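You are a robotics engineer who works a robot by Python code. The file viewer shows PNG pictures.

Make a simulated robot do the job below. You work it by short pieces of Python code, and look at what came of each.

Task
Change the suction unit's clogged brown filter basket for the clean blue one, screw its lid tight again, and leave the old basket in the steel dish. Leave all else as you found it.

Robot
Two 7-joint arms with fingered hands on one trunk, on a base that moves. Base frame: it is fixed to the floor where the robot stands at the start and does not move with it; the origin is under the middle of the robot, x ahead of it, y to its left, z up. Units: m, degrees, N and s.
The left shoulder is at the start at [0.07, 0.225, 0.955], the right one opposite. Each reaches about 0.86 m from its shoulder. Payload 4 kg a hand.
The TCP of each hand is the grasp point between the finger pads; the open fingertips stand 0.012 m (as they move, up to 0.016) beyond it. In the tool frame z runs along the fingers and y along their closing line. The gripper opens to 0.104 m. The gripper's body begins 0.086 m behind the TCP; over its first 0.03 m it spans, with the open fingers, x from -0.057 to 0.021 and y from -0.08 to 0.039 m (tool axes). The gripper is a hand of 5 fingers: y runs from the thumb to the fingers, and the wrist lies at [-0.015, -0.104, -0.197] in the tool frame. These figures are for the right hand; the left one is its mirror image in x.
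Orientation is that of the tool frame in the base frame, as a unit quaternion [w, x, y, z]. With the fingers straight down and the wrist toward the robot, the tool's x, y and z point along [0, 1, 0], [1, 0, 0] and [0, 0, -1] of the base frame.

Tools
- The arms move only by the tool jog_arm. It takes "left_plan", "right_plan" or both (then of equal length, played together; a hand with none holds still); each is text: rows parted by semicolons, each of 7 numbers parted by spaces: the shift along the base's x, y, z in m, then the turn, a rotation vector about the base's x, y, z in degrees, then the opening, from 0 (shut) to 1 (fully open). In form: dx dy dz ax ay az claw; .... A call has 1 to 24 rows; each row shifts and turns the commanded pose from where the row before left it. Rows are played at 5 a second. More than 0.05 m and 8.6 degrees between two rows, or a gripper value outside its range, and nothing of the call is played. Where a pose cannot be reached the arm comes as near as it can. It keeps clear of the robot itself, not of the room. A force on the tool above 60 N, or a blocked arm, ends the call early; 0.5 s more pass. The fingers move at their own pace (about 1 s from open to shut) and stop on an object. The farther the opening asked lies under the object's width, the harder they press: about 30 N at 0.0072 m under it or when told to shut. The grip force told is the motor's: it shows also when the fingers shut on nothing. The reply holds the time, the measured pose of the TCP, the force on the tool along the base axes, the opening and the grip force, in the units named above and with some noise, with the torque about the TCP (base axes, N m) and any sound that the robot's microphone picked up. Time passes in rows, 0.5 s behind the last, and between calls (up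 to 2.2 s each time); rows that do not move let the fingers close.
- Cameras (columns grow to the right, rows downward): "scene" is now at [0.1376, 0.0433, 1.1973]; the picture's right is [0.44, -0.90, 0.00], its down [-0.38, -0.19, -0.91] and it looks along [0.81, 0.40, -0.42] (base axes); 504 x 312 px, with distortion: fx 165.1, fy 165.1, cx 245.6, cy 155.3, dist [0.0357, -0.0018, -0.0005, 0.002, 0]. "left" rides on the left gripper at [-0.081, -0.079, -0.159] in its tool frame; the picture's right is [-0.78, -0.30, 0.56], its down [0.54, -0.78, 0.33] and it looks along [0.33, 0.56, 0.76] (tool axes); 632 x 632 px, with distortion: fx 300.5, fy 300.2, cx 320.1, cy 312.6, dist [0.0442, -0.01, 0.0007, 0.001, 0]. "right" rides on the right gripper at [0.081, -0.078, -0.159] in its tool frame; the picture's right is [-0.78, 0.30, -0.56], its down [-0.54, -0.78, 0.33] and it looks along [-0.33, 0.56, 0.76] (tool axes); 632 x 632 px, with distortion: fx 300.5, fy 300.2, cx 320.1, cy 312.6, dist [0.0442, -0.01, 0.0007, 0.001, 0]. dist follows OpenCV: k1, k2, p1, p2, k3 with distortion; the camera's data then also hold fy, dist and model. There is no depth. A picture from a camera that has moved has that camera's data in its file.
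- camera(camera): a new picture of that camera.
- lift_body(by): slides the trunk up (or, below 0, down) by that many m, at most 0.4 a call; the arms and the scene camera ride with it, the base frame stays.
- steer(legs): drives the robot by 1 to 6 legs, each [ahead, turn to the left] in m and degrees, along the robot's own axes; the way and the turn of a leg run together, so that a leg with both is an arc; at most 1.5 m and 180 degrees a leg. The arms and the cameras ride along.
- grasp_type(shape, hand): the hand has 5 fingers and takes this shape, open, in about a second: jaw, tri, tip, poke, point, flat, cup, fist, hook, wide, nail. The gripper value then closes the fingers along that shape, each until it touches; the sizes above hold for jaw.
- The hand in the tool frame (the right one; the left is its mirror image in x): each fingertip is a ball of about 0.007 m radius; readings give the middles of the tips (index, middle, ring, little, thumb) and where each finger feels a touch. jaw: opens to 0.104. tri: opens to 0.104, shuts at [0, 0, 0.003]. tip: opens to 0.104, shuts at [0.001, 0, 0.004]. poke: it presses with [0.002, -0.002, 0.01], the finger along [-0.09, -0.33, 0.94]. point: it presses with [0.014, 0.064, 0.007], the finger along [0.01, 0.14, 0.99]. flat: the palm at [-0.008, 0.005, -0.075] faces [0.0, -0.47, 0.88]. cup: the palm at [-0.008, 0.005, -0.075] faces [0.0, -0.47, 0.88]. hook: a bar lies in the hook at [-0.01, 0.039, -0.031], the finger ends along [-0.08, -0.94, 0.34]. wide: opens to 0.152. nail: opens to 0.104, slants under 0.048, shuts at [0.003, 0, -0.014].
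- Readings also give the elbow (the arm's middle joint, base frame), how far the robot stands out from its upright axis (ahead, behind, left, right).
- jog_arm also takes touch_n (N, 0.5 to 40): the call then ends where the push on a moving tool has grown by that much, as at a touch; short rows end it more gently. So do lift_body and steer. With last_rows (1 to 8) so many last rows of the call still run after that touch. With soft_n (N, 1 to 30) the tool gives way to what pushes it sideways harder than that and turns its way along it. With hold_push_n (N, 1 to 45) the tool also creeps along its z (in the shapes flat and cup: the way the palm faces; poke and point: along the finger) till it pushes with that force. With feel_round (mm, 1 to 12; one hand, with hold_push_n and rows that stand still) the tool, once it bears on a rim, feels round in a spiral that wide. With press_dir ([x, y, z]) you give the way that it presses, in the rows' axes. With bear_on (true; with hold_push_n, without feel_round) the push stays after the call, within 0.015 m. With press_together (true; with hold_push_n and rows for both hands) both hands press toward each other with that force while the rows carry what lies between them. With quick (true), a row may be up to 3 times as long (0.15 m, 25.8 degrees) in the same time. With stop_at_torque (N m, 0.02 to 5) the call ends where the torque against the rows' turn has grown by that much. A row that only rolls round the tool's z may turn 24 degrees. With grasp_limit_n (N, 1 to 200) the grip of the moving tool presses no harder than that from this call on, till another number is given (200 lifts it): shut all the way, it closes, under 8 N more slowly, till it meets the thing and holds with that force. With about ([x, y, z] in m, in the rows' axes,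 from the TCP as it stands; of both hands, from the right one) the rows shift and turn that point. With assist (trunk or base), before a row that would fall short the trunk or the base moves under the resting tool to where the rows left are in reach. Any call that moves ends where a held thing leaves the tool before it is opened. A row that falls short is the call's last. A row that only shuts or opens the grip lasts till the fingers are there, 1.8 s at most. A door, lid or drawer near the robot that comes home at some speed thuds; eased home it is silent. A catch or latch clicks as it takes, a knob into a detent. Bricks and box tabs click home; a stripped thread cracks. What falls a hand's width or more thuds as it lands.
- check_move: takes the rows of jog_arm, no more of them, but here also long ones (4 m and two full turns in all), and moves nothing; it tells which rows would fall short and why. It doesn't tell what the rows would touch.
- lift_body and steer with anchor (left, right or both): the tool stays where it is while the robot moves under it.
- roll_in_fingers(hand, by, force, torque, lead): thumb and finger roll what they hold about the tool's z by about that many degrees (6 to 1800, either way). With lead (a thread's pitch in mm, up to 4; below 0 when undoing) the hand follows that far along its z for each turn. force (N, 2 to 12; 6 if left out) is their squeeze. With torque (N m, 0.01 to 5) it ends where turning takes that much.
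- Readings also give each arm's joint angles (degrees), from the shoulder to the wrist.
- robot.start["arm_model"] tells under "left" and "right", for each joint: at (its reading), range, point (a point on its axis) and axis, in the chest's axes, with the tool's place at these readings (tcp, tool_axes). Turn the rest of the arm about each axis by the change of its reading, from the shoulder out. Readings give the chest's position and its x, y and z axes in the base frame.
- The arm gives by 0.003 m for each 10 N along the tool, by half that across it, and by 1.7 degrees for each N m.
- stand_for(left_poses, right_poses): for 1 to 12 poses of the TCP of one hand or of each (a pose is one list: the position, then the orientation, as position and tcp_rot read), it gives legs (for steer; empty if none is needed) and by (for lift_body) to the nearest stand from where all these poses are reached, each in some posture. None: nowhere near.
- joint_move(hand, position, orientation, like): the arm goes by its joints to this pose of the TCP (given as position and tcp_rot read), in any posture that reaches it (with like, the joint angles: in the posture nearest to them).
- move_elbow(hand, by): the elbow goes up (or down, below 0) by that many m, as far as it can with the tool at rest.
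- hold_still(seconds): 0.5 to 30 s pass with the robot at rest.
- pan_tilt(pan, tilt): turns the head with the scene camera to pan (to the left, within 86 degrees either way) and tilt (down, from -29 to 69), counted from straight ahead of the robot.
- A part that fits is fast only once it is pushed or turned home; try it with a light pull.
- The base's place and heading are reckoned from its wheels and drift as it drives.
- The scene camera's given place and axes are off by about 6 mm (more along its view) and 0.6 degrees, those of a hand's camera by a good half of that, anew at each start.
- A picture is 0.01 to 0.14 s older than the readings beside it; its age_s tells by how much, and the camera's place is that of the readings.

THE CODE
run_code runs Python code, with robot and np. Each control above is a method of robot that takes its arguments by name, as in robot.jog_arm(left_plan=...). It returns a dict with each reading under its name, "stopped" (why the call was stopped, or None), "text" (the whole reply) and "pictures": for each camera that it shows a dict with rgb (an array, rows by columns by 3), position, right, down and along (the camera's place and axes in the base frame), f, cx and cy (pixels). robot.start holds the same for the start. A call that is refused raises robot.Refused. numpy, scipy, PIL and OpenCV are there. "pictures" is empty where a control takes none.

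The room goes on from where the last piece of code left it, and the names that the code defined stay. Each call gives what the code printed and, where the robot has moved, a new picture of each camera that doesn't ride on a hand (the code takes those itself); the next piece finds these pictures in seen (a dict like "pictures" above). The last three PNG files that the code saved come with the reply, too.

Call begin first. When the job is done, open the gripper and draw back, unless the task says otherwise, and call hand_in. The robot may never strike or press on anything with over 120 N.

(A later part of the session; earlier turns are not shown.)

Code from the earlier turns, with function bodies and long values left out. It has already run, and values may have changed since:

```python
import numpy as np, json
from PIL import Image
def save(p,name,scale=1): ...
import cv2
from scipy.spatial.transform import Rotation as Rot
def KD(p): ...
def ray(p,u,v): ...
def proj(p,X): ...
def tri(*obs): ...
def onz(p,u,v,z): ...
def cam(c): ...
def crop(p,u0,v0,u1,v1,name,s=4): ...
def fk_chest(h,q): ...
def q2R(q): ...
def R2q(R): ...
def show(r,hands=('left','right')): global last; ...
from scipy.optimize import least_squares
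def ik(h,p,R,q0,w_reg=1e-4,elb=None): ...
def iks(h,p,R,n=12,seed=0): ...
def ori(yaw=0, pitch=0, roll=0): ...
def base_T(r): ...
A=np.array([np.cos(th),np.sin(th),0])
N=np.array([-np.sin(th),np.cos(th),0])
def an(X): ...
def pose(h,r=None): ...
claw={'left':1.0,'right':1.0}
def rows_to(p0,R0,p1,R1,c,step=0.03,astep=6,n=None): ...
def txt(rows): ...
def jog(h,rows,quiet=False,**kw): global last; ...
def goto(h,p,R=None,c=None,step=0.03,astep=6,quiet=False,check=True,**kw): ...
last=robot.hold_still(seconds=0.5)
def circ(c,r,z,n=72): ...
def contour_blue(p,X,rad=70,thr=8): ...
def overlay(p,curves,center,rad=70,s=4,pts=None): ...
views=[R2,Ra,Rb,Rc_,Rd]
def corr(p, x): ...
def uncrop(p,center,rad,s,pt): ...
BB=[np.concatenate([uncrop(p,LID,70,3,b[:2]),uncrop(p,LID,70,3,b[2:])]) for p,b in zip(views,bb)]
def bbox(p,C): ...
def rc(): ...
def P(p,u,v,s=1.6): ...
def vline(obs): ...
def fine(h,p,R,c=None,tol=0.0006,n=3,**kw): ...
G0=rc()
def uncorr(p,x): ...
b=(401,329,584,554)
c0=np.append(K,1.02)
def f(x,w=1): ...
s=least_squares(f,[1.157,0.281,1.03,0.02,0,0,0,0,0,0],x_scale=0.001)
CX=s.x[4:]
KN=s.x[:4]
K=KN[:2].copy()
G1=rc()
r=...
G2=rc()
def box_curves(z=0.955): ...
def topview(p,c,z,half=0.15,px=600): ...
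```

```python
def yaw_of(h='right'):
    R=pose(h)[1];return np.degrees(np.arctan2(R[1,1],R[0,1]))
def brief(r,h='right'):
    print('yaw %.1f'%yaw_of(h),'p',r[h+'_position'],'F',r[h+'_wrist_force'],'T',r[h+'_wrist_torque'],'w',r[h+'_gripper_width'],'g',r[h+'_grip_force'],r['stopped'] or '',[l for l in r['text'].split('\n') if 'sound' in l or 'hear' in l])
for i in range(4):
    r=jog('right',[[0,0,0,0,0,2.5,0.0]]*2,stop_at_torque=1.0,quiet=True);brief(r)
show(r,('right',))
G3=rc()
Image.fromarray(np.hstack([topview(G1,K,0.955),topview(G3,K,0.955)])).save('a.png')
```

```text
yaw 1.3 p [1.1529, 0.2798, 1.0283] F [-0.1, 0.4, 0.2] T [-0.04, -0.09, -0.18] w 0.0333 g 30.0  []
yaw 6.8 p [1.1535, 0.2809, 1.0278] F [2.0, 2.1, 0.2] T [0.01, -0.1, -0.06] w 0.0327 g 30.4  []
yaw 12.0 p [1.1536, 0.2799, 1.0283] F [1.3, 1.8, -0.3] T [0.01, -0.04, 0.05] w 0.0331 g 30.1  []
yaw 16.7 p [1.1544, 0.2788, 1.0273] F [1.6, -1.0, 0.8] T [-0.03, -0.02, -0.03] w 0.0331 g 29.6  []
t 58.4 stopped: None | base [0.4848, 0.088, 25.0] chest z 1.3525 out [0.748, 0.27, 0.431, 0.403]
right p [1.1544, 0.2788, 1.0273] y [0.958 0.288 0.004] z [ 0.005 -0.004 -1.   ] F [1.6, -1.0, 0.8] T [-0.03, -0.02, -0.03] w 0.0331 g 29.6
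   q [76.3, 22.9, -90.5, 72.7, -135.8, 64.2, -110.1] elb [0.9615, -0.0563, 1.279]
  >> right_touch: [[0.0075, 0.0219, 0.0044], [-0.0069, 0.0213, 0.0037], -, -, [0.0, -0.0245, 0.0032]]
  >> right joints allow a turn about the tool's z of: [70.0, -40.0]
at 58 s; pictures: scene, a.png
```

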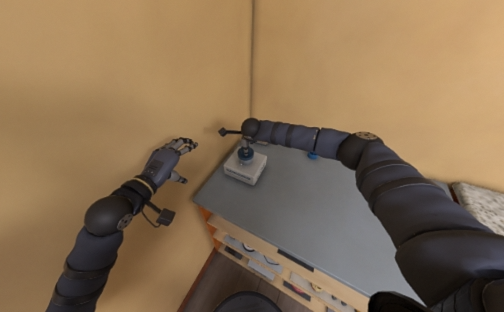

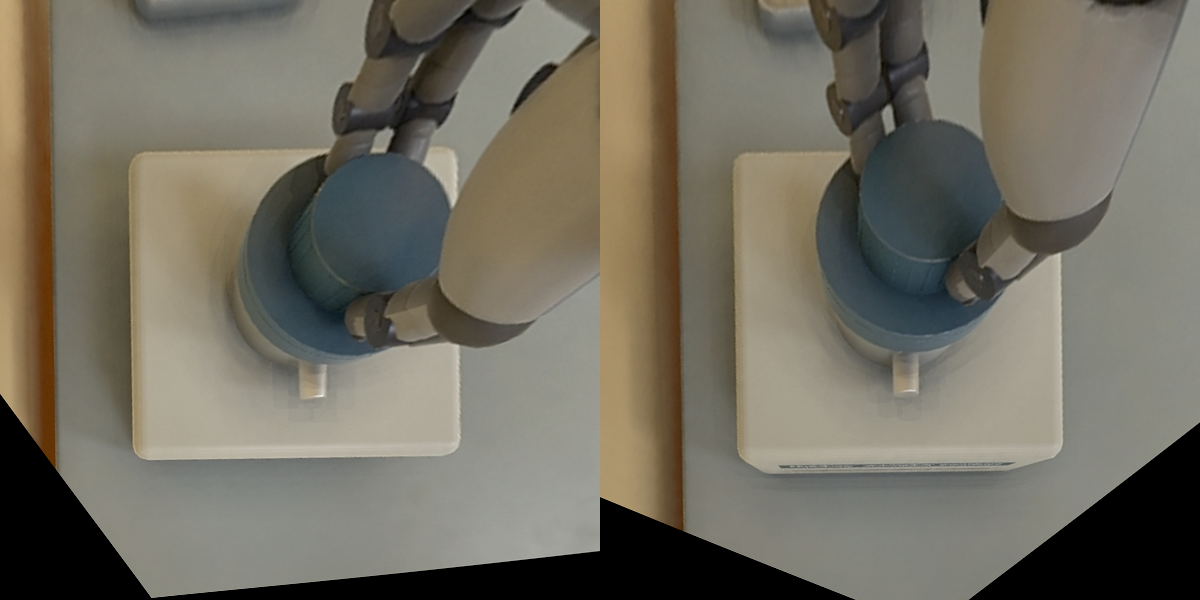

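```python
total=yaw_of()+15
def turn_to(yaw,c=0.0,dz=0,ast=5,**kw):
    y0=yaw_of();n=int(np.ceil(abs(yaw-y0)/ast));p0,_=pose('right')
    r=jog('right',[[0,0,dz/n,0,0,(yaw-y0)/n,c]]*n+[[0,0,0,0,0,0,c]]*2,quiet=True,**kw)
    return r,yaw_of()-y0
r,d=turn_to(50,dz=0.0003,stop_at_torque=0.6);total+=d;brief(r);print(total,r['right_mean force'] if 'right_mean force' in r else '')
def regrip(yaw,z,g=20):
    r=jog('right',[[0,0,0,0,0,0,0.65]],quiet=True)
    goto('right',[K[0],K[1],z],ori(yaw),astep=8,quiet=True,check=False)
    p0,_=pose('right')
    if np.linalg.norm(p0-[K[0],K[1],z])>0.0012: goto('right',p0+0.7*(np.array([K[0],K[1],z])-p0),ori(yaw),quiet=True,check=False)
    r=jog('right',[[0,0,0,0,0,0,0.0]]*2,grasp_limit_n=g,quiet=True);brief(r);print('  ',r['right_touch'],r.get('right_mean force'))
    return r
K=np.array([1.1535,0.2793])
regrip(-15,1.027)
r,d=turn_to(50,dz=0.0006,stop_at_torque=0.6);total+=d;brief(r);print(total,r.get('right_mean force'))
save(rc(),'a.png',1.5)
```

```text
yaw 50.2 p [1.1545, 0.2799, 1.0271] F [2.4, -1.3, 0.6] T [0.02, 0.0, -0.06] w 0.0333 g 30.9  []
65.22993477026017 [2.39, -1.89, 0.74]
yaw -15.4 p [1.1536, 0.2782, 1.0259] F [0.1, -0.4, 0.1] T [-0.02, 0.02, -0.01] w 0.0398 g 19.9  []
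   [[0.0074, 0.0211, 0.0042], [-0.0086, 0.0229, 0.0044], None, None, [0.0006, -0.0239, 0.0025]] [0.25, -0.27, -0.09]
yaw 50.0 p [1.1533, 0.2801, 1.0284] F [-1.3, -0.2, -0.5] T [-0.02, -0.01, -0.02] w 0.0377 g 19.8  []
130.61022684400047 [-0.93, -0.15, 0.0]
at 70 s; pictures: scene, a.png
```

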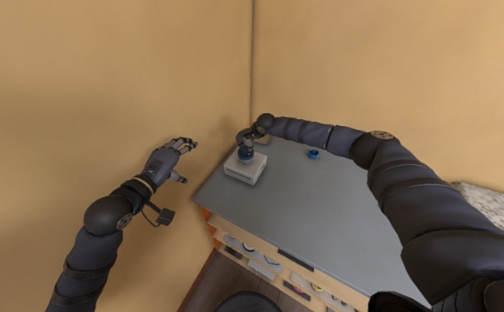

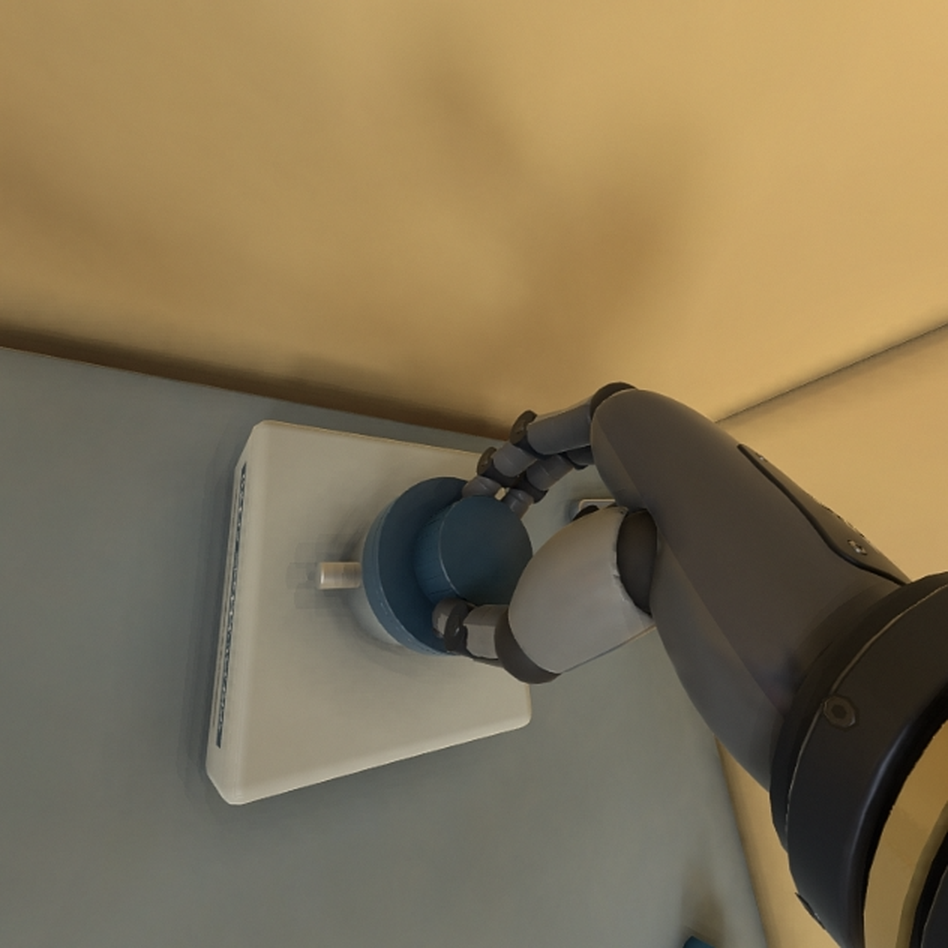

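```python
def pulltest(n=6):
    z0=pose('right')[0][2]
    r=jog('right',[[0,0,0.001,0,0,0,0.0]]*n,touch_n=3,quiet=True)
    r2=robot.hold_still(seconds=0.5)
    print('pull: dz %.4f'%(r2['right_position'][2]-z0),r['stopped'],r2['right_mean force'])
    globals()['last']=r2
    return r,r2
regrip(-15,1.0275)
r,d=turn_to(50,dz=0.0006,stop_at_torque=0.6);total+=d;brief(r);print(total,r.get('right_mean force'))
r,r2=pulltest()
```

```text
yaw -15.3 p [1.153, 0.2778, 1.0267] F [1.4, -0.4, -1.0] T [0.0, -0.06, 0.01] w 0.0383 g 19.8  []
   [[0.0084, 0.0215, 0.0042], [-0.0065, 0.0226, 0.004], None, None, [-0.0001, -0.0243, 0.0033]] [0.66, -0.02, -0.05]
yaw 49.9 p [1.1546, 0.2793, 1.027] F [4.5, 0.3, 0.4] T [0.02, -0.01, -0.05] w 0.0365 g 20.4  []
195.75324963287983 [3.66, 0.17, 0.38]
t 80.6 stopped: stopped in row 3 (right hand): the force on the tool changed by as much as was asked; the commanded pose now lies on the row's line, as far along as the tool got | base [0.4848, 0.088, 25.0] chest z 1.353 out [0.752, 0.27, 0.431, 0.43]
right p [1.1549, 0.2792, 1.0271] y [0.645 0.765 0.001] z [ 0.004 -0.001 -1.   ] F [3.5, 0.0, -0.7] T [-0.03, 0.0, 0.0] w 0.0365 g 20.1
   q [76.6, 28.0, -90.4, 70.2, -114.4, 45.1, -154.5] elb [0.964, -0.0861, 1.2836]
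  >> right_touch: [[0.0078, 0.0232, 0.0042], [-0.0079, 0.0222, 0.0037], -, -, [-0.0005, -0.0236, 0.0034]]
  >> right joints allow a turn about the tool's z of: [100.0, -10.0]
  >> stopped in row 3 (right hand): the force on the tool changed by as much as was asked; the commanded pose now lies on the row's line, as far along as the tool got
pull: dz -0.0004 stopped in row 3 (right hand): the force on the tool changed by as much as was asked; the commanded pose now lies on the row's line, as far along as the tool got [2.08, 0.41, -1.32]
at 81 s; pictures: scene
```

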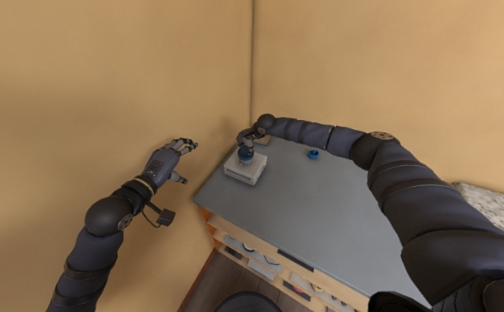

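```python
def pulltest(n=6,tn=5):
    z0=pose('right')[0][2]
    r=jog('right',[[0,0,0.001,0,0,0,0.0]]*n,touch_n=tn,quiet=True) if False else robot.jog_arm(right_plan=txt([[0,0,0.001,0,0,0,0.0]]*n),touch_n=tn)
    r2=robot.hold_still(seconds=0.5)
    print('pull: dz %.4f'%(r2['right_position'][2]-z0),(r['stopped'] or 'no stop')[:20],r2['right_mean force'],r2['right_touch'])
    globals()['last']=r2
    return r,r2
K=np.array([1.153,0.2793])
for i in range(2):
    regrip(-15,1.0285+0.0006*i)
    r,d=turn_to(50,dz=0.0006,stop_at_torque=0.6);total+=d;brief(r);print(total,r.get('right_mean force'))
    r,r2=pulltest()
    if not r['stopped']:break
save(rc(),'a.png',1.5)
```

```text
yaw -15.0 p [1.1539, 0.2797, 1.0281] F [0.5, -0.1, -0.7] T [-0.02, -0.02, 0.0] w 0.0411 g 19.9  []
   [[0.0067, 0.0216, 0.0039], [-0.0075, 0.0219, 0.004], None, None, [0.0009, -0.0244, 0.0032]] [0.19, -0.02, 0.06]
yaw 49.9 p [1.1544, 0.2806, 1.0286] F [0.8, -0.8, -0.9] T [-0.02, 0.02, -0.02] w 0.0371 g 20.0  []
260.57461728065596 [1.47, -0.44, -0.71]
pull: dz 0.0003 stopped in row 5 (ri [0.05, 0.17, -1.23] [[0.0067, 0.0223, 0.0038], [-0.0079, 0.022, 0.0042], None, None, [-0.0003, -0.0244, 0.0029]]
yaw -14.8 p [1.1533, 0.2794, 1.0285] F [1.9, -0.6, 0.3] T [-0.05, -0.05, 0.01] w 0.0393 g 19.9  []
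   [[0.0073, 0.0228, 0.0038], [-0.0079, 0.0219, 0.004], None, None, [-0.0001, -0.0241, 0.0035]] [0.72, -0.22, 0.06]
yaw 49.7 p [1.1539, 0.2798, 1.0292] F [-0.8, 0.4, 0.0] T [0.03, -0.01, -0.04] w 0.0375 g 19.7  []
325.02063793450833 [-0.02, 1.56, -0.24]
pull: dz 0.0004 stopped in row 5 (ri [0.27, 0.54, -1.06] [[0.0073, 0.0218, 0.0044], [-0.0065, 0.0219, 0.0049], None, None, [-0.001, -0.0237, 0.0034]]
at 104 s; pictures: scene, a.png
```

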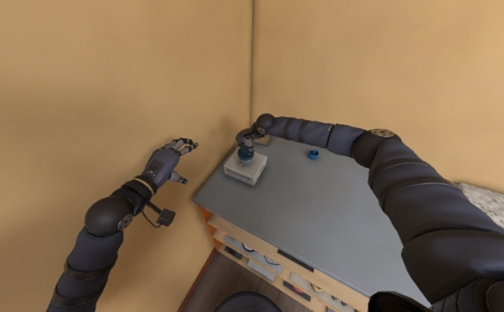

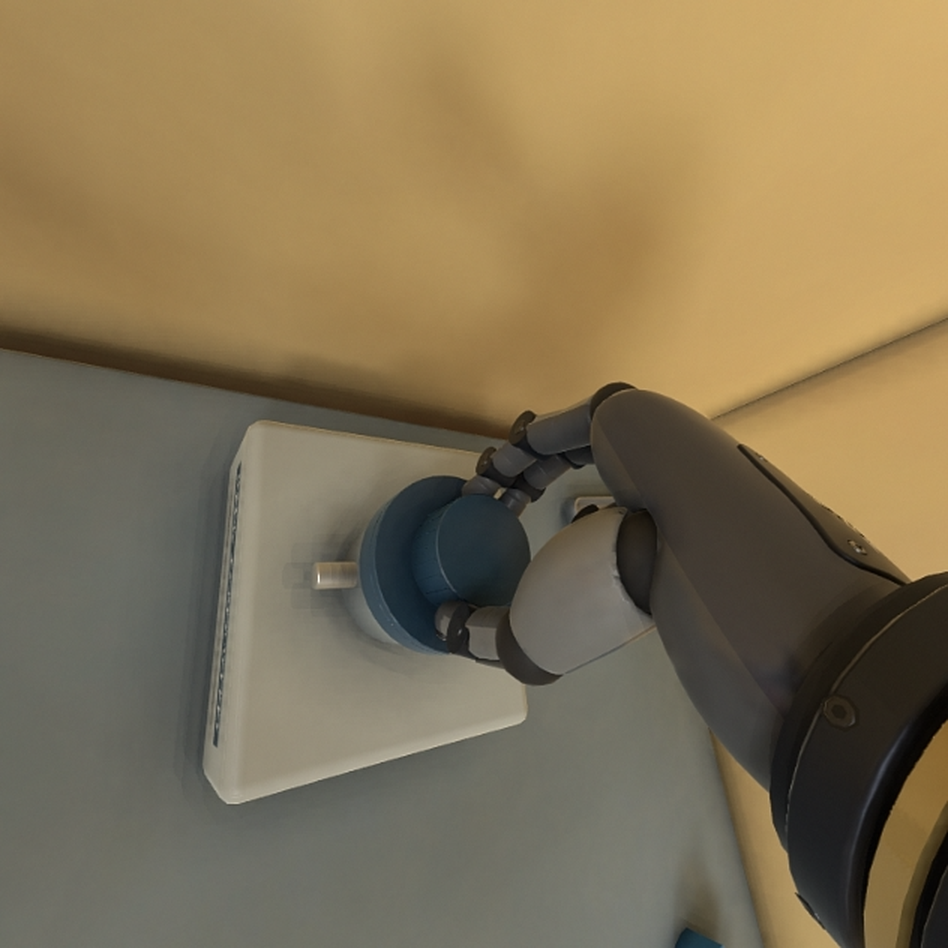

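```python
for i in range(3):
    regrip(-15,1.0297+0.0006*i)
    r,d=turn_to(50,dz=0.0006,stop_at_torque=0.6);total+=d;brief(r);print(total,r.get('right_mean force'))
    r,r2=pulltest()
    if not r['stopped']:break
save(rc(),'a.png',1.5)
```

```text
yaw -15.3 p [1.153, 0.2783, 1.0301] F [0.2, 0.7, -0.1] T [0.02, 0.02, 0.01] w 0.0388 g 20.2  []
   [[0.0083, 0.0226, 0.0048], [-0.0077, 0.0222, 0.0043], None, None, [0.0001, -0.0245, 0.0023]] [0.26, -0.06, 0.0]
yaw 50.1 p [1.1551, 0.2799, 1.0299] F [1.2, 2.5, -0.1] T [0.01, 0.02, -0.04] w 0.0371 g 20.3  []
390.41878256878346 [1.52, 1.71, -0.04]
pull: dz 0.0002 stopped in row 5 (ri [2.64, 1.45, -2.02] [[0.0073, 0.0232, 0.0043], [-0.0071, 0.022, 0.0038], None, None, [0.0004, -0.024, 0.0038]]
yaw -15.1 p [1.1527, 0.2782, 1.0315] F [0.0, -1.9, -0.5] T [0.02, 0.04, 0.02] w 0.0384 g 20.1  []
   [[0.0082, 0.0226, 0.004], [-0.0076, 0.0222, 0.0038], None, None, [0.0006, -0.0234, 0.0039]] [0.34, -0.44, -0.17]
yaw 50.1 p [1.1544, 0.2774, 1.0325] F [3.2, 0.8, 1.5] T [0.03, -0.04, -0.05] w 0.0375 g 20.6  []
455.6548372117338 [3.04, 0.7, 0.42]
pull: dz 0.0004 stopped in row 5 (ri [2.1, 1.04, -1.62] [[0.0079, 0.0232, 0.004], [-0.0079, 0.0222, 0.0044], None, None, [0.0001, -0.0245, 0.0028]]
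yaw -15.1 p [1.153, 0.2793, 1.0291] F [2.7, -0.7, 1.0] T [-0.01, -0.03, 0.0] w 0.0387 g 19.8  []
   [[0.0069, 0.0227, 0.0036], [-0.0082, 0.0221, 0.0041], None, None, [0.0002, -0.024, 0.0032]] [0.74, -0.42, -0.14]
yaw 50.1 p [1.153, 0.2798, 1.0293] F [1.5, 0.2, -0.2] T [0.02, -0.01, -0.03] w 0.0385 g 20.2  []
520.8911540707289 [1.67, 0.44, -0.06]
pull: dz 0.0002 stopped in row 5 (ri [1.32, 0.45, -1.04] [[0.0069, 0.0234, 0.0043], [-0.0082, 0.0225, 0.0047], None, None, [0.0001, -0.0241, 0.0023]]
at 142 s; pictures: scene, a.png
```

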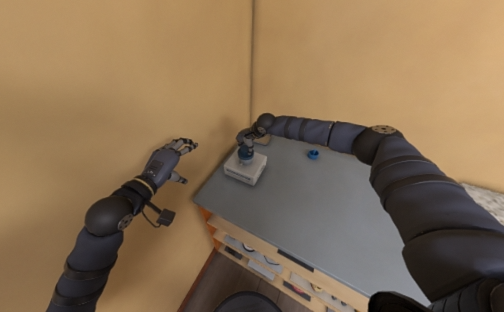

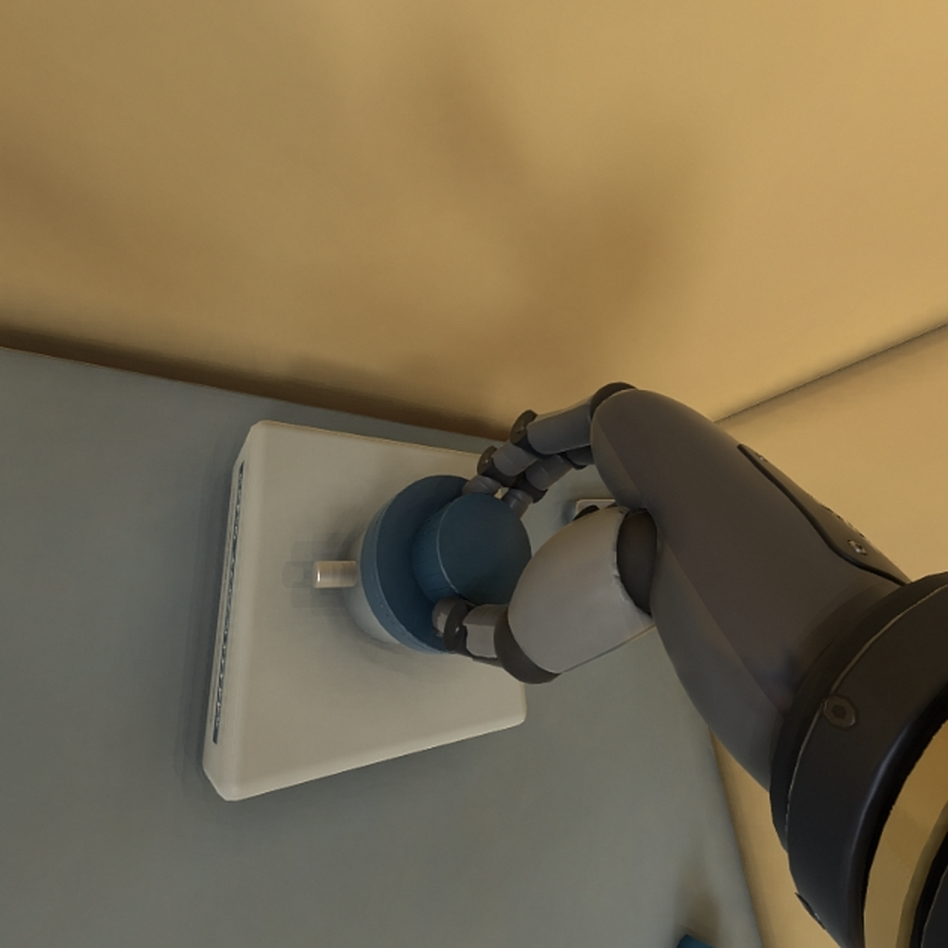

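```python
LOG=[]
for i in range(3):
    regrip(-15,1.031+0.0005*i)
    LOG.append((total,rc()))
    r,d=turn_to(50,dz=0.0006,stop_at_torque=0.6);total+=d;brief(r);print(total,r.get('right_mean force'))
    r,r2=pulltest()
    if not r['stopped']:break
def sideview(p,c,zc,half=0.06,px=480):
    # vertical plane through c, facing the camera
    d=np.append(c[:2]-p['position'][:2],0);d/=np.linalg.norm(d);rt=np.cross(d,[0,0,1])
    g=np.linspace(-half,half,px);X=np.append(c[:2],zc)-g[:,None,None]*np.array([0,0,1])+g[None,:,None]*rt
    uv=proj(p,X.reshape(-1,3)).reshape(px,px,2).astype(np.float32)
    im=cv2.remap(p['rgb'],uv[...,0],uv[...,1],cv2.INTER_CUBIC)
    return (255*(im/255.)**0.6).astype(np.uint8)
Image.fromarray(np.hstack([overlay(p,[circ(K,0.0237,1.033,36)],np.append(K,1.01),80,4) for p in [G1,LOG[-1][1]]])).save('a.png')
```

```text
yaw -15.2 p [1.1548, 0.2797, 1.029] F [1.5, -0.3, 0.8] T [-0.02, -0.06, 0.05] w 0.0406 g 19.9  []
   [[0.0069, 0.0223, 0.0044], [-0.008, 0.0226, 0.0038], None, None, [-0.0004, -0.0251, 0.003]] [0.4, -0.29, 0.1]
yaw 50.0 p [1.155, 0.281, 1.0299] F [-1.5, 0.3, 0.4] T [0.05, -0.03, -0.04] w 0.0369 g 20.3  []
586.1108171842297 [-0.78, -0.22, 1.19]
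pull: dz 0.0002 stopped in row 5 (ri [-1.22, 0.05, -0.83] [[0.0083, 0.022, 0.0039], [-0.0065, 0.0223, 0.0043], None, None, [-0.0003, -0.0248, 0.0028]]
yaw -14.8 p [1.1533, 0.2777, 1.0317] F [1.1, -0.3, -0.6] T [-0.04, -0.08, -0.05] w 0.0375 g 20.5  []
   [[0.0091, 0.0214, 0.0038], [-0.0077, 0.0215, 0.0031], None, None, [0.0, -0.0244, 0.003]] [0.03, -0.16, 0.1]
yaw 49.9 p [1.1538, 0.2792, 1.0312] F [2.5, 0.1, -0.8] T [0.03, -0.02, -0.05] w 0.0374 g 20.0  []
650.7716304874002 [2.29, 0.25, -0.78]
pull: dz 0.0001 stopped in row 5 (ri [1.4, 0.52, -1.97] [[0.0074, 0.0232, 0.0047], [-0.0073, 0.0225, 0.004], None, None, [-0.0004, -0.024, 0.0027]]
yaw -15.1 p [1.1515, 0.2792, 1.0321] F [-0.4, 0.3, -0.2] T [0.0, -0.01, -0.01] w 0.0399 g 20.2  []
   [[0.0064, 0.0231, 0.0036], [-0.0082, 0.0224, 0.0036], None, None, [-0.0001, -0.0241, 0.0027]] [0.13, -0.08, -0.03]
yaw 50.2 p [1.1525, 0.2796, 1.0319] F [-1.5, 0.1, 0.1] T [-0.03, 0.0, -0.01] w 0.0374 g 20.0  []
716.1154923845621 [-1.05, -0.66, -0.01]
pull: dz 0.0003 stopped in row 6 (ri [-1.15, -0.12, -1.61] [[0.0081, 0.0218, 0.0035], [-0.0085, 0.0218, 0.0046], None, None, [0.0001, -0.0246, 0.0027]]
at 178 s; pictures: scene, a.png
```

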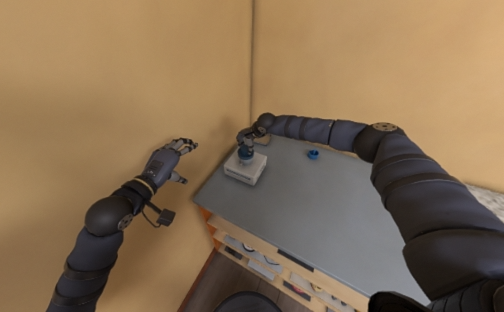

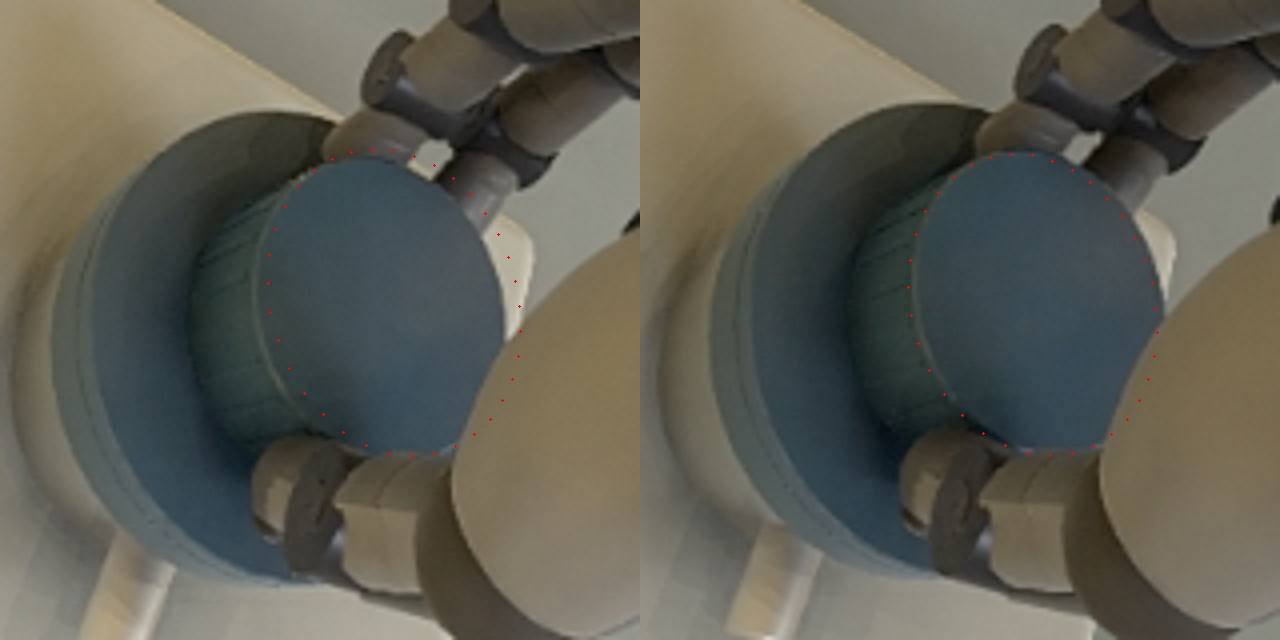

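```python
for i in range(3):
    regrip(-15,1.0327+0.0005*i)
    LOG.append((total,rc()))
    r,d=turn_to(50,dz=0.0006,stop_at_torque=0.6);total+=d;brief(r);print(total,r.get('right_mean force'))
    r,r2=pulltest(8)
    if not r['stopped']:break
Image.fromarray(np.hstack([overlay(p,[circ(K,0.0237,1.033,36)],np.append(K,1.01),80,4) for p in [LOG[-1][1],rc()]])).save('a.png')
```

```text
yaw -15.0 p [1.153, 0.2805, 1.0325] F [0.9, -0.4, -0.4] T [-0.01, 0.01, 0.0] w 0.0376 g 20.0  []
   [[0.0067, 0.0226, 0.003], [-0.0061, 0.0213, 0.0042], None, None, [0.0002, -0.025, 0.0023]] [0.38, -0.28, 0.05]
yaw 49.9 p [1.154, 0.2818, 1.0356] F [1.0, 0.1, -0.4] T [0.01, 0.03, 0.02] w 0.0374 g 20.0  []
780.9357681771514 [0.02, -0.18, -0.69]
pull: dz 0.0079 no stop [-0.36, -0.01, -0.78] [[0.0076, 0.0225, 0.004], [-0.0068, 0.0218, 0.0042], None, None, [0.0003, -0.025, 0.0033]]
at 190 s; pictures: scene, a.png
```

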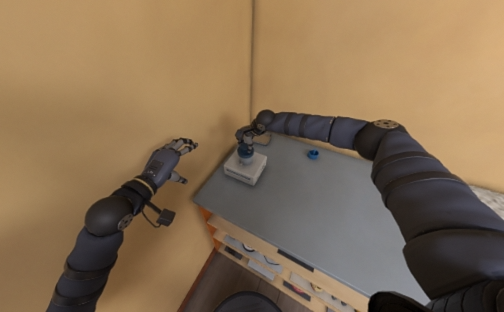

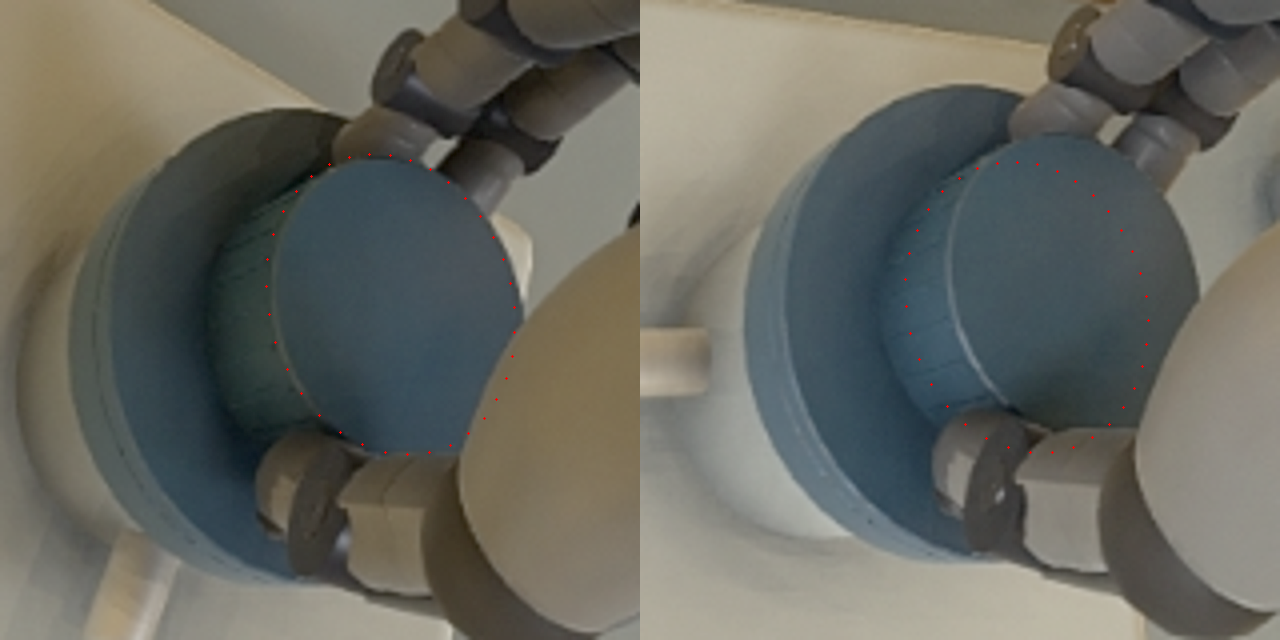

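```python
def W(a,n,z): return a*A+n*N+np.array([0,0,z])
p0,R0=pose('right')
r=goto('right',p0+[0,0,0.02],step=0.004,touch_n=5,c=0.0,check=False)
r=goto('right',p0+[0,0,0.06],step=0.01,c=0.0,check=False)
save(rc(),'a.png',1.5)
LP=W(1.03,0.26,1.09)
print(robot.check_move(right_plan=txt(rows_to(*pose('right'),LP,ori(25),0,n=1)+[[0,0,-0.18,0,0,0,0]]))['text'])
```

```text
t 192.1 stopped: None | base [0.4848, 0.088, 25.0] chest z 1.3538 out [0.751, 0.27, 0.431, 0.438]
right p [1.1523, 0.2806, 1.0624] y [ 0.645  0.765 -0.002] z [ 0.002 -0.005 -1.   ] F [0.4, 0.3, -0.5] T [0.02, -0.02, 0.03] w 0.0375 g 20.0
   q [84.5, 28.5, -97.8, 72.6, -108.6, 44.7, -152.0] elb [0.9707, -0.0864, 1.3235]
  >> right_touch: [[0.0074, 0.0221, 0.0041], [-0.007, 0.0215, 0.0042], -, -, [0.0, -0.0249, 0.0034]]
  >> right joints allow a turn about the tool's z of: [110.0, -10.0]
t 193.5 stopped: None | base [0.4848, 0.088, 25.0] chest z 1.3538 out [0.753, 0.27, 0.431, 0.44]
right p [1.1536, 0.2818, 1.1037] y [ 0.645  0.765 -0.001] z [ 0.003 -0.003 -1.   ] F [0.2, 0.2, -0.3] T [0.02, -0.02, 0.02] w 0.0375 g 20.1
   q [88.1, 29.1, -96.2, 73.9, -105.8, 48.6, -153.2] elb [0.9727, -0.0882, 1.3394]
  >> right_touch: [[0.0081, 0.0222, 0.0043], [-0.0074, 0.0216, 0.0043], -, -, [-0.0007, -0.0257, 0.0033]]
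  >> right joints allow a turn about the tool's z of: [110.0, -10.0]
every row is in reach
right fingertips at the last pose, as now bent (base frame): [[1.083, 0.044, 0.906], [1.09, 0.027, 0.906], [1.07, 0.0, 0.976], [1.073, -0.012, 0.981], [1.035, 0.013, 0.907]]
at 194 s; pictures: scene, a.png
```

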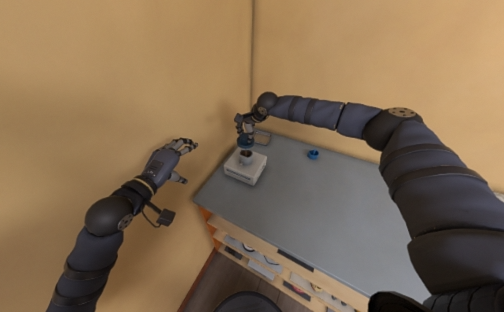

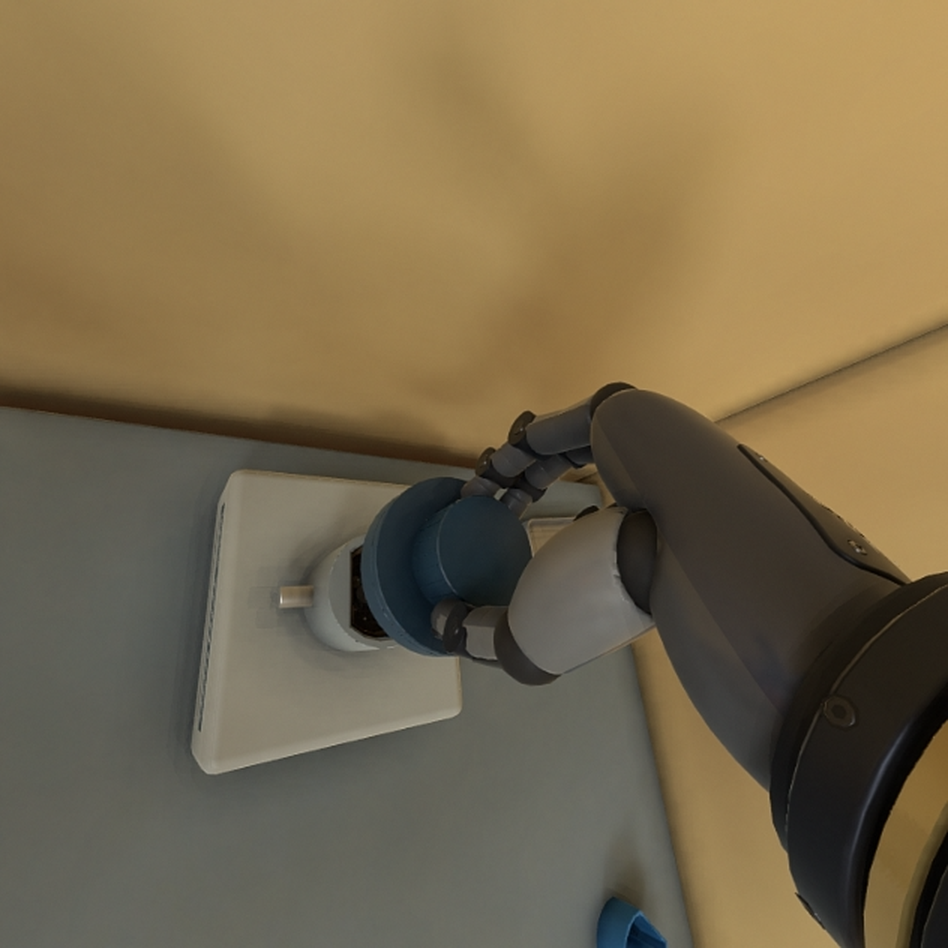

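```python
LP=W(1.03,0.26,1.10)
r=goto('right',LP,ori(25),step=0.025,quiet=True)
r=goto('right',[LP[0],LP[1],0.945],ori(25),step=0.02)
r=jog('right',[[0,0,-0.002,0,0,0,0]]*22,touch_n=3)
save(rc(),'a.png',1.5)
```

```text
t 198.3 stopped: None | base [0.4848, 0.088, 25.0] chest z 1.3523 out [0.564, 0.27, 0.431, 0.591]
right p [1.0618, 0.0259, 0.9464] y [0.908 0.419 0.003] z [ 0.002  0.003 -1.   ] F [-0.4, 0.2, 0.2] T [-0.01, 0.0, 0.01] w 0.0369 g 20.6
   q [69.3, 66.0, -105.1, 111.2, -154.0, 45.6, -102.2] elb [0.8914, -0.2948, 1.2934]
  >> right_touch: [[0.0082, 0.0214, 0.0038], [-0.0075, 0.0217, 0.0032], -, -, [-0.0009, -0.0255, 0.0035]]
  >> right joints allow a turn about the tool's z of: [320.0, -30.0]
t 202.4 stopped: stopped in row 18 (right hand): the force on the tool changed by as much as was asked; the commanded pose now lies on the row's line, as far along as the tool got | base [0.4848, 0.088, 25.0] chest z 1.3535 out [0.564, 0.27, 0.431, 0.584]
right p [1.06, 0.027, 0.9132] y [0.908 0.419 0.003] z [ 0.002  0.003 -1.   ] F [-0.6, 0.0, 0.0] T [-0.02, 0.09, 0.02] w 0.0375 g 19.8
   q [66.2, 63.0, -106.7, 107.0, -159.3, 43.1, -97.4] elb [0.8977, -0.2807, 1.2806]
  >> right_touch: [[0.0069, 0.0219, 0.0032], [-0.0074, 0.0219, 0.0037], -, -, [-0.0001, -0.0246, 0.0025]]
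  >> right joints allow a turn about the tool's z of: [350.0, -40.0]
  >> stopped in row 18 (right hand): the force on the tool changed by as much as was asked; the commanded pose now lies on the row's line, as far along as the tool got
at 202 s; pictures: scene, a.png
```

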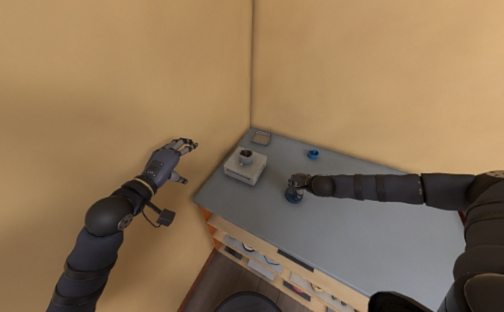

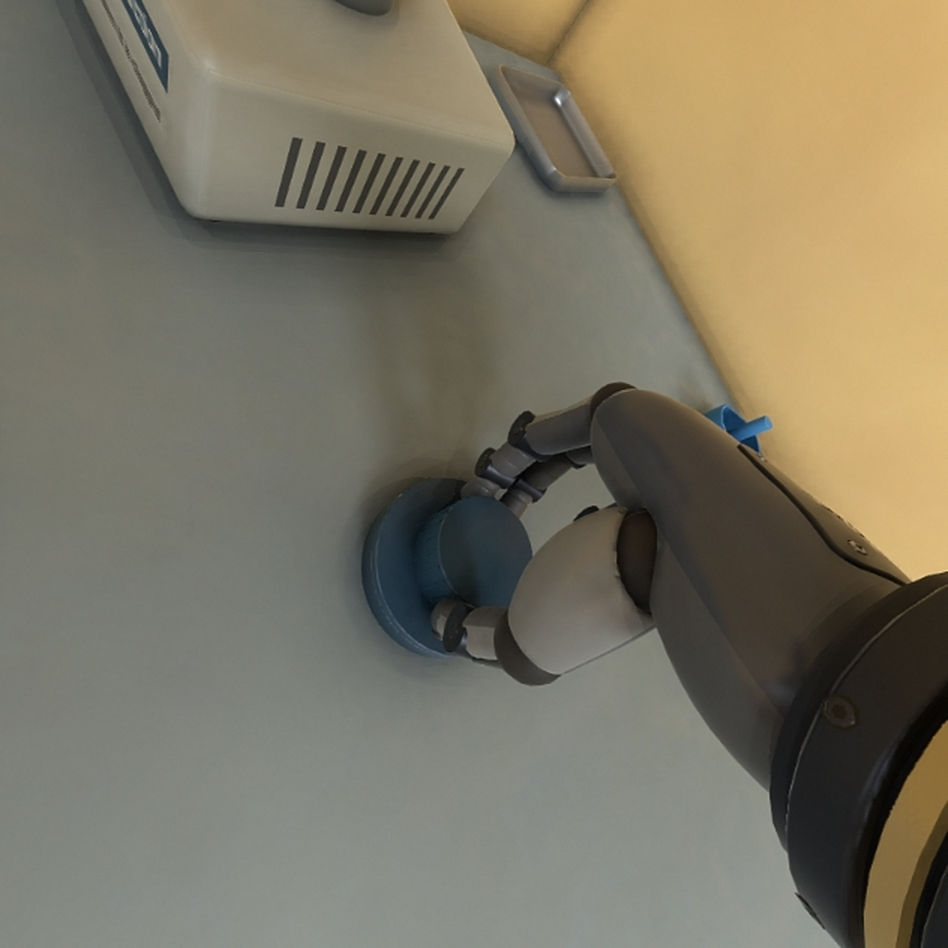

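```python
LIDT=pose('right')
r=jog('right',[[0,0,0,0,0,0,0.65]],quiet=True)
r=goto('right',LIDT[0]+[0,0,0.06],step=0.015,quiet=True)
T0=rc()
r=goto('right',[1.07,0.10,1.08],ori(25),quiet=True)
r=goto('right',[1.10,0.20,1.05],ori(30,15),c=1.0,quiet=True);last=robot.hold_still(seconds=0.5)
C1=rc()
r=goto('right',[1.15,0.24,1.05],ori(40,0),quiet=True);last=robot.hold_still(seconds=0.5)
C2=rc()
r=goto('right',[K[0]+0.02,K[1],1.05],ori(-10,0),quiet=True);last=robot.hold_still(seconds=0.5)
C3=rc()
c0=np.append(K,0.99)
Image.fromarray(np.hstack([overlay(p,[],c0,70,4) for p in [C1,C2,C3]])).save('a.png')
save(T0,'b.png',1)
```

```text
at 215 s; pictures: scene, a.png, b.png
```

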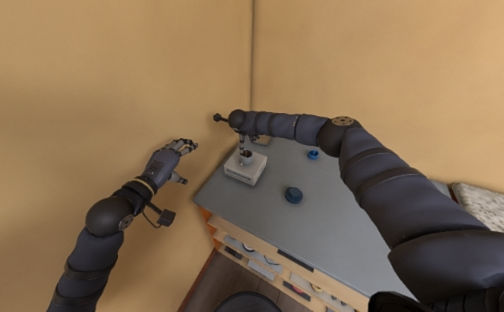

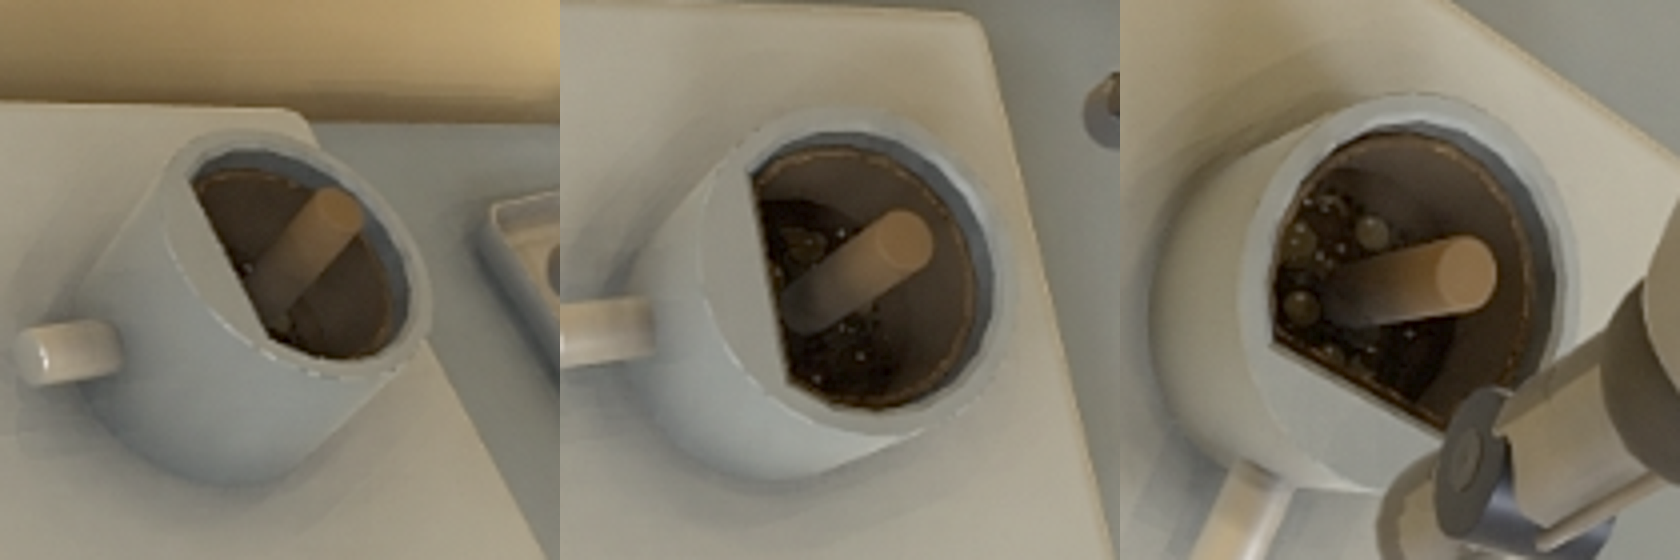

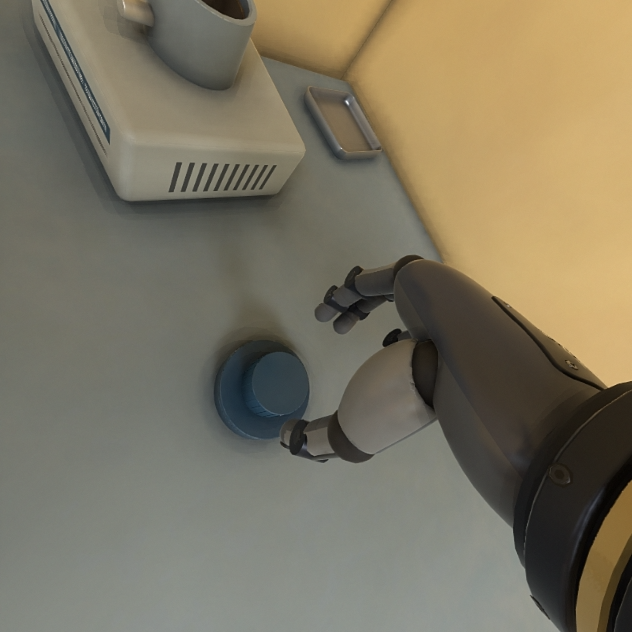

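```python
def U(p,pt,c=None,rad=70,s=4):
    uv=uncrop(p,c0 if c is None else c,rad,s,pt);return (p,uv[0],uv[1])
ST,e=tri(U(C1,(339,209)),U(C2,(345,238)),U(C3,(347,272)));print('stem top',ST,e)
FA,e=tri(U(C1,(191,181)),U(C2,(191,175)),U(C3,(153,342)));print('flat L',FA,an(FA),e)
FB,e=tri(U(C1,(269,338)),U(C2,(228,381)));print('flat R',FB,an(FB),e)
d=FA-FB;print('flat dir',np.degrees(np.arctan2(d[1],d[0])),np.linalg.norm(d))
zr=(FA[2]+FB[2])/2
Image.fromarray(np.hstack([topview(p,K,zr,0.045,540) for p in [C1,C2,C3]])).save('a.png')
Image.fromarray(np.hstack([topview(p,K,ST[2],0.045,540) for p in [C1,C2,C3]])).save('b.png')
```

```text
stem top [1.1527 0.2803 1.017 ] [0.0002, 0.0007, 0.0006]
flat L [1.137  0.3038 1.0013] [1.0415 0.5481 1.0013] [0.0005, 0.0009, 0.001]
flat R [1.1283 0.2644 1.0018] [1.0417 0.5078 1.0018] [0.0004, 0.0004]
flat dir 77.49560256922834 0.040317961722645464
at 215 s; pictures: a.png, b.png
```

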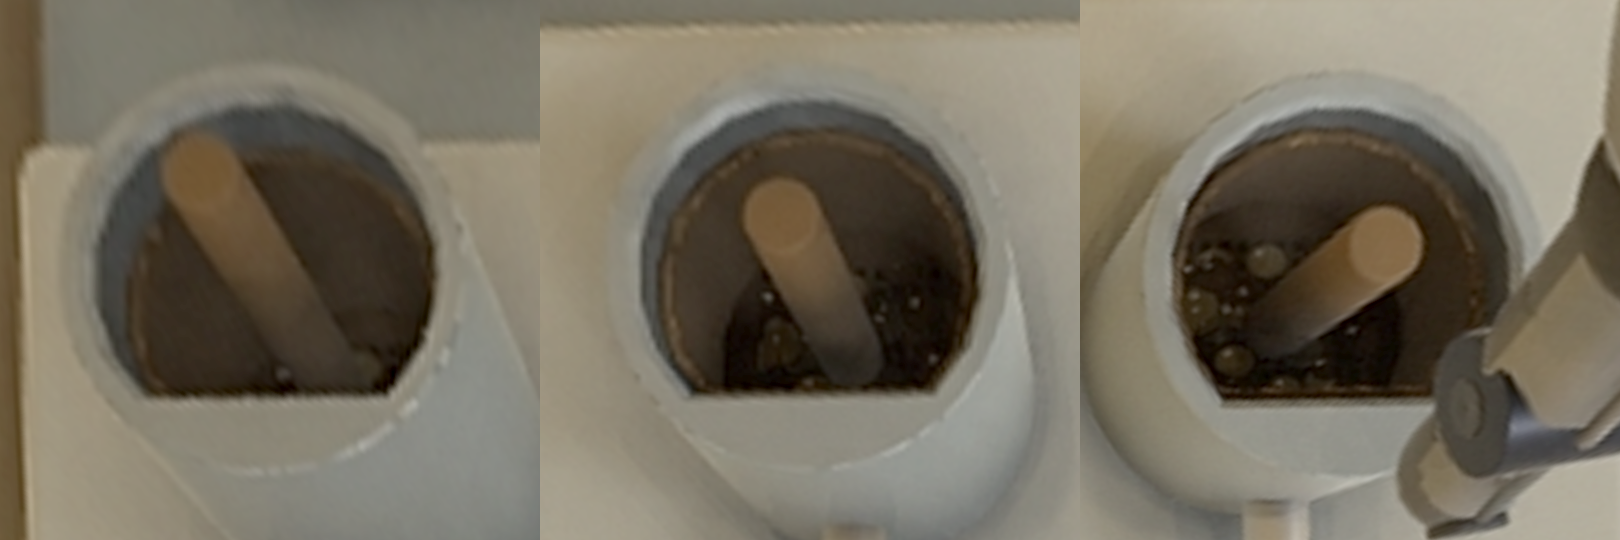

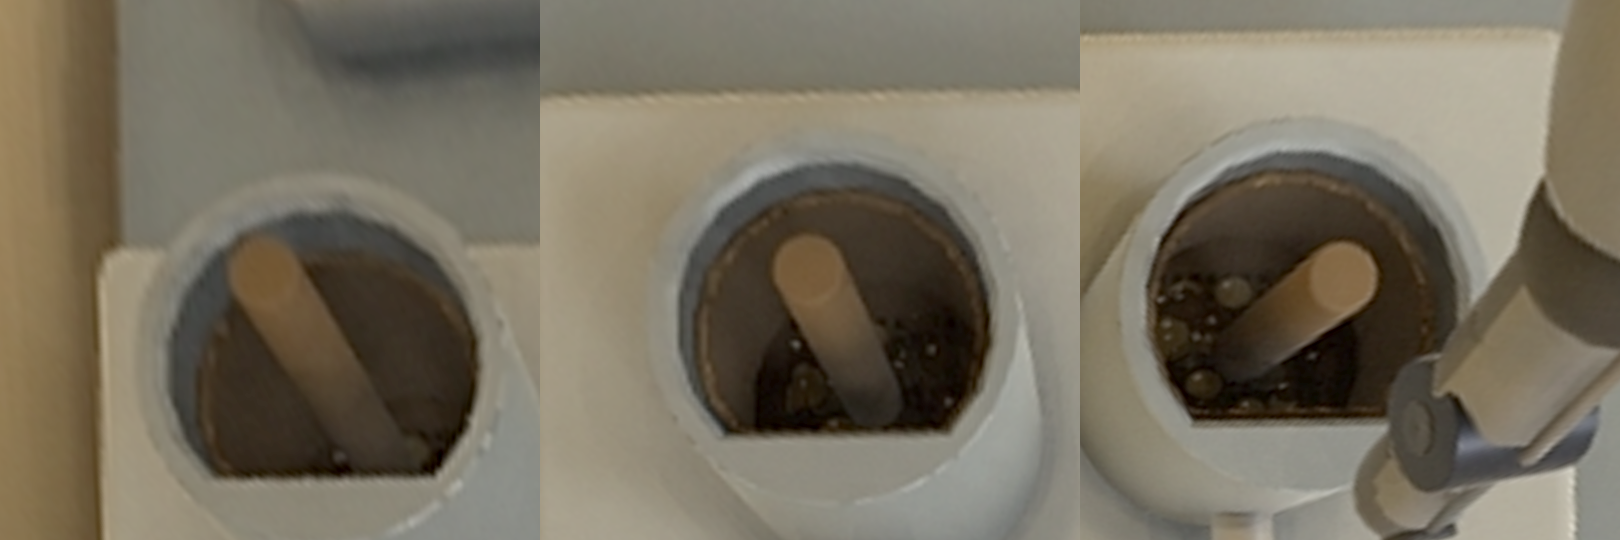

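```python
r=goto('right',[1.15,0.2,1.10],ori(10,0),quiet=True)
r=goto('right',W(1.20,0.25,1.02),ori(0,10),quiet=True);last=robot.hold_still(seconds=0.5)
B1=rc();show(last,('right',))
r=goto('right',W(1.28,0.20,0.99),ori(-10,10),quiet=True);last=robot.hold_still(seconds=0.5)
B2=rc();show(last,('right',))
cb=W(1.34,0.235,0.90)
Image.fromarray(np.hstack([overlay(p,[],cb,70,4) for p in [B1,B2]])).save('a.png')
save(B2,'b.png',1)
```

```text
t 221.2 stopped: None | base [0.4848, 0.088, 25.0] chest z 1.3547 out [0.694, 0.27, 0.431, 0.575]
right p [1.2262, -0.0227, 1.0189] y [ 0.986 -0.     0.165] z [ 0.165  0.001 -0.986] F [0.9, 0.3, 0.2] T [-0.02, 0.0, -0.06] w 0.097 g 0.0
   q [81.5, 60.7, -106.4, 90.8, -147.2, 50.2, -93.8] elb [0.9189, -0.2637, 1.3241]
  >> left_mean force: [0.3, -0.22, -0.1]
  >> right_mean force: [0.24, 0.15, -0.07]
t 223.4 stopped: None | base [0.4848, 0.088, 25.0] chest z 1.3547 out [0.722, 0.27, 0.431, 0.558]
right p [1.2911, -0.0886, 0.9901] y [ 0.969 -0.172  0.175] z [ 0.172 -0.032 -0.984] F [0.5, 0.9, -0.3] T [0.01, 0.0, 0.01] w 0.097 g 0.1
   q [77.3, 56.2, -105.5, 70.7, -143.3, 43.4, -94.8] elb [0.9283, -0.2443, 1.3058]
  >> left_mean force: [-0.4, -0.17, 0.03]
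  >> right_mean force: [-0.07, 0.15, -0.36]
at 224 s; pictures: scene, a.png, b.png
```

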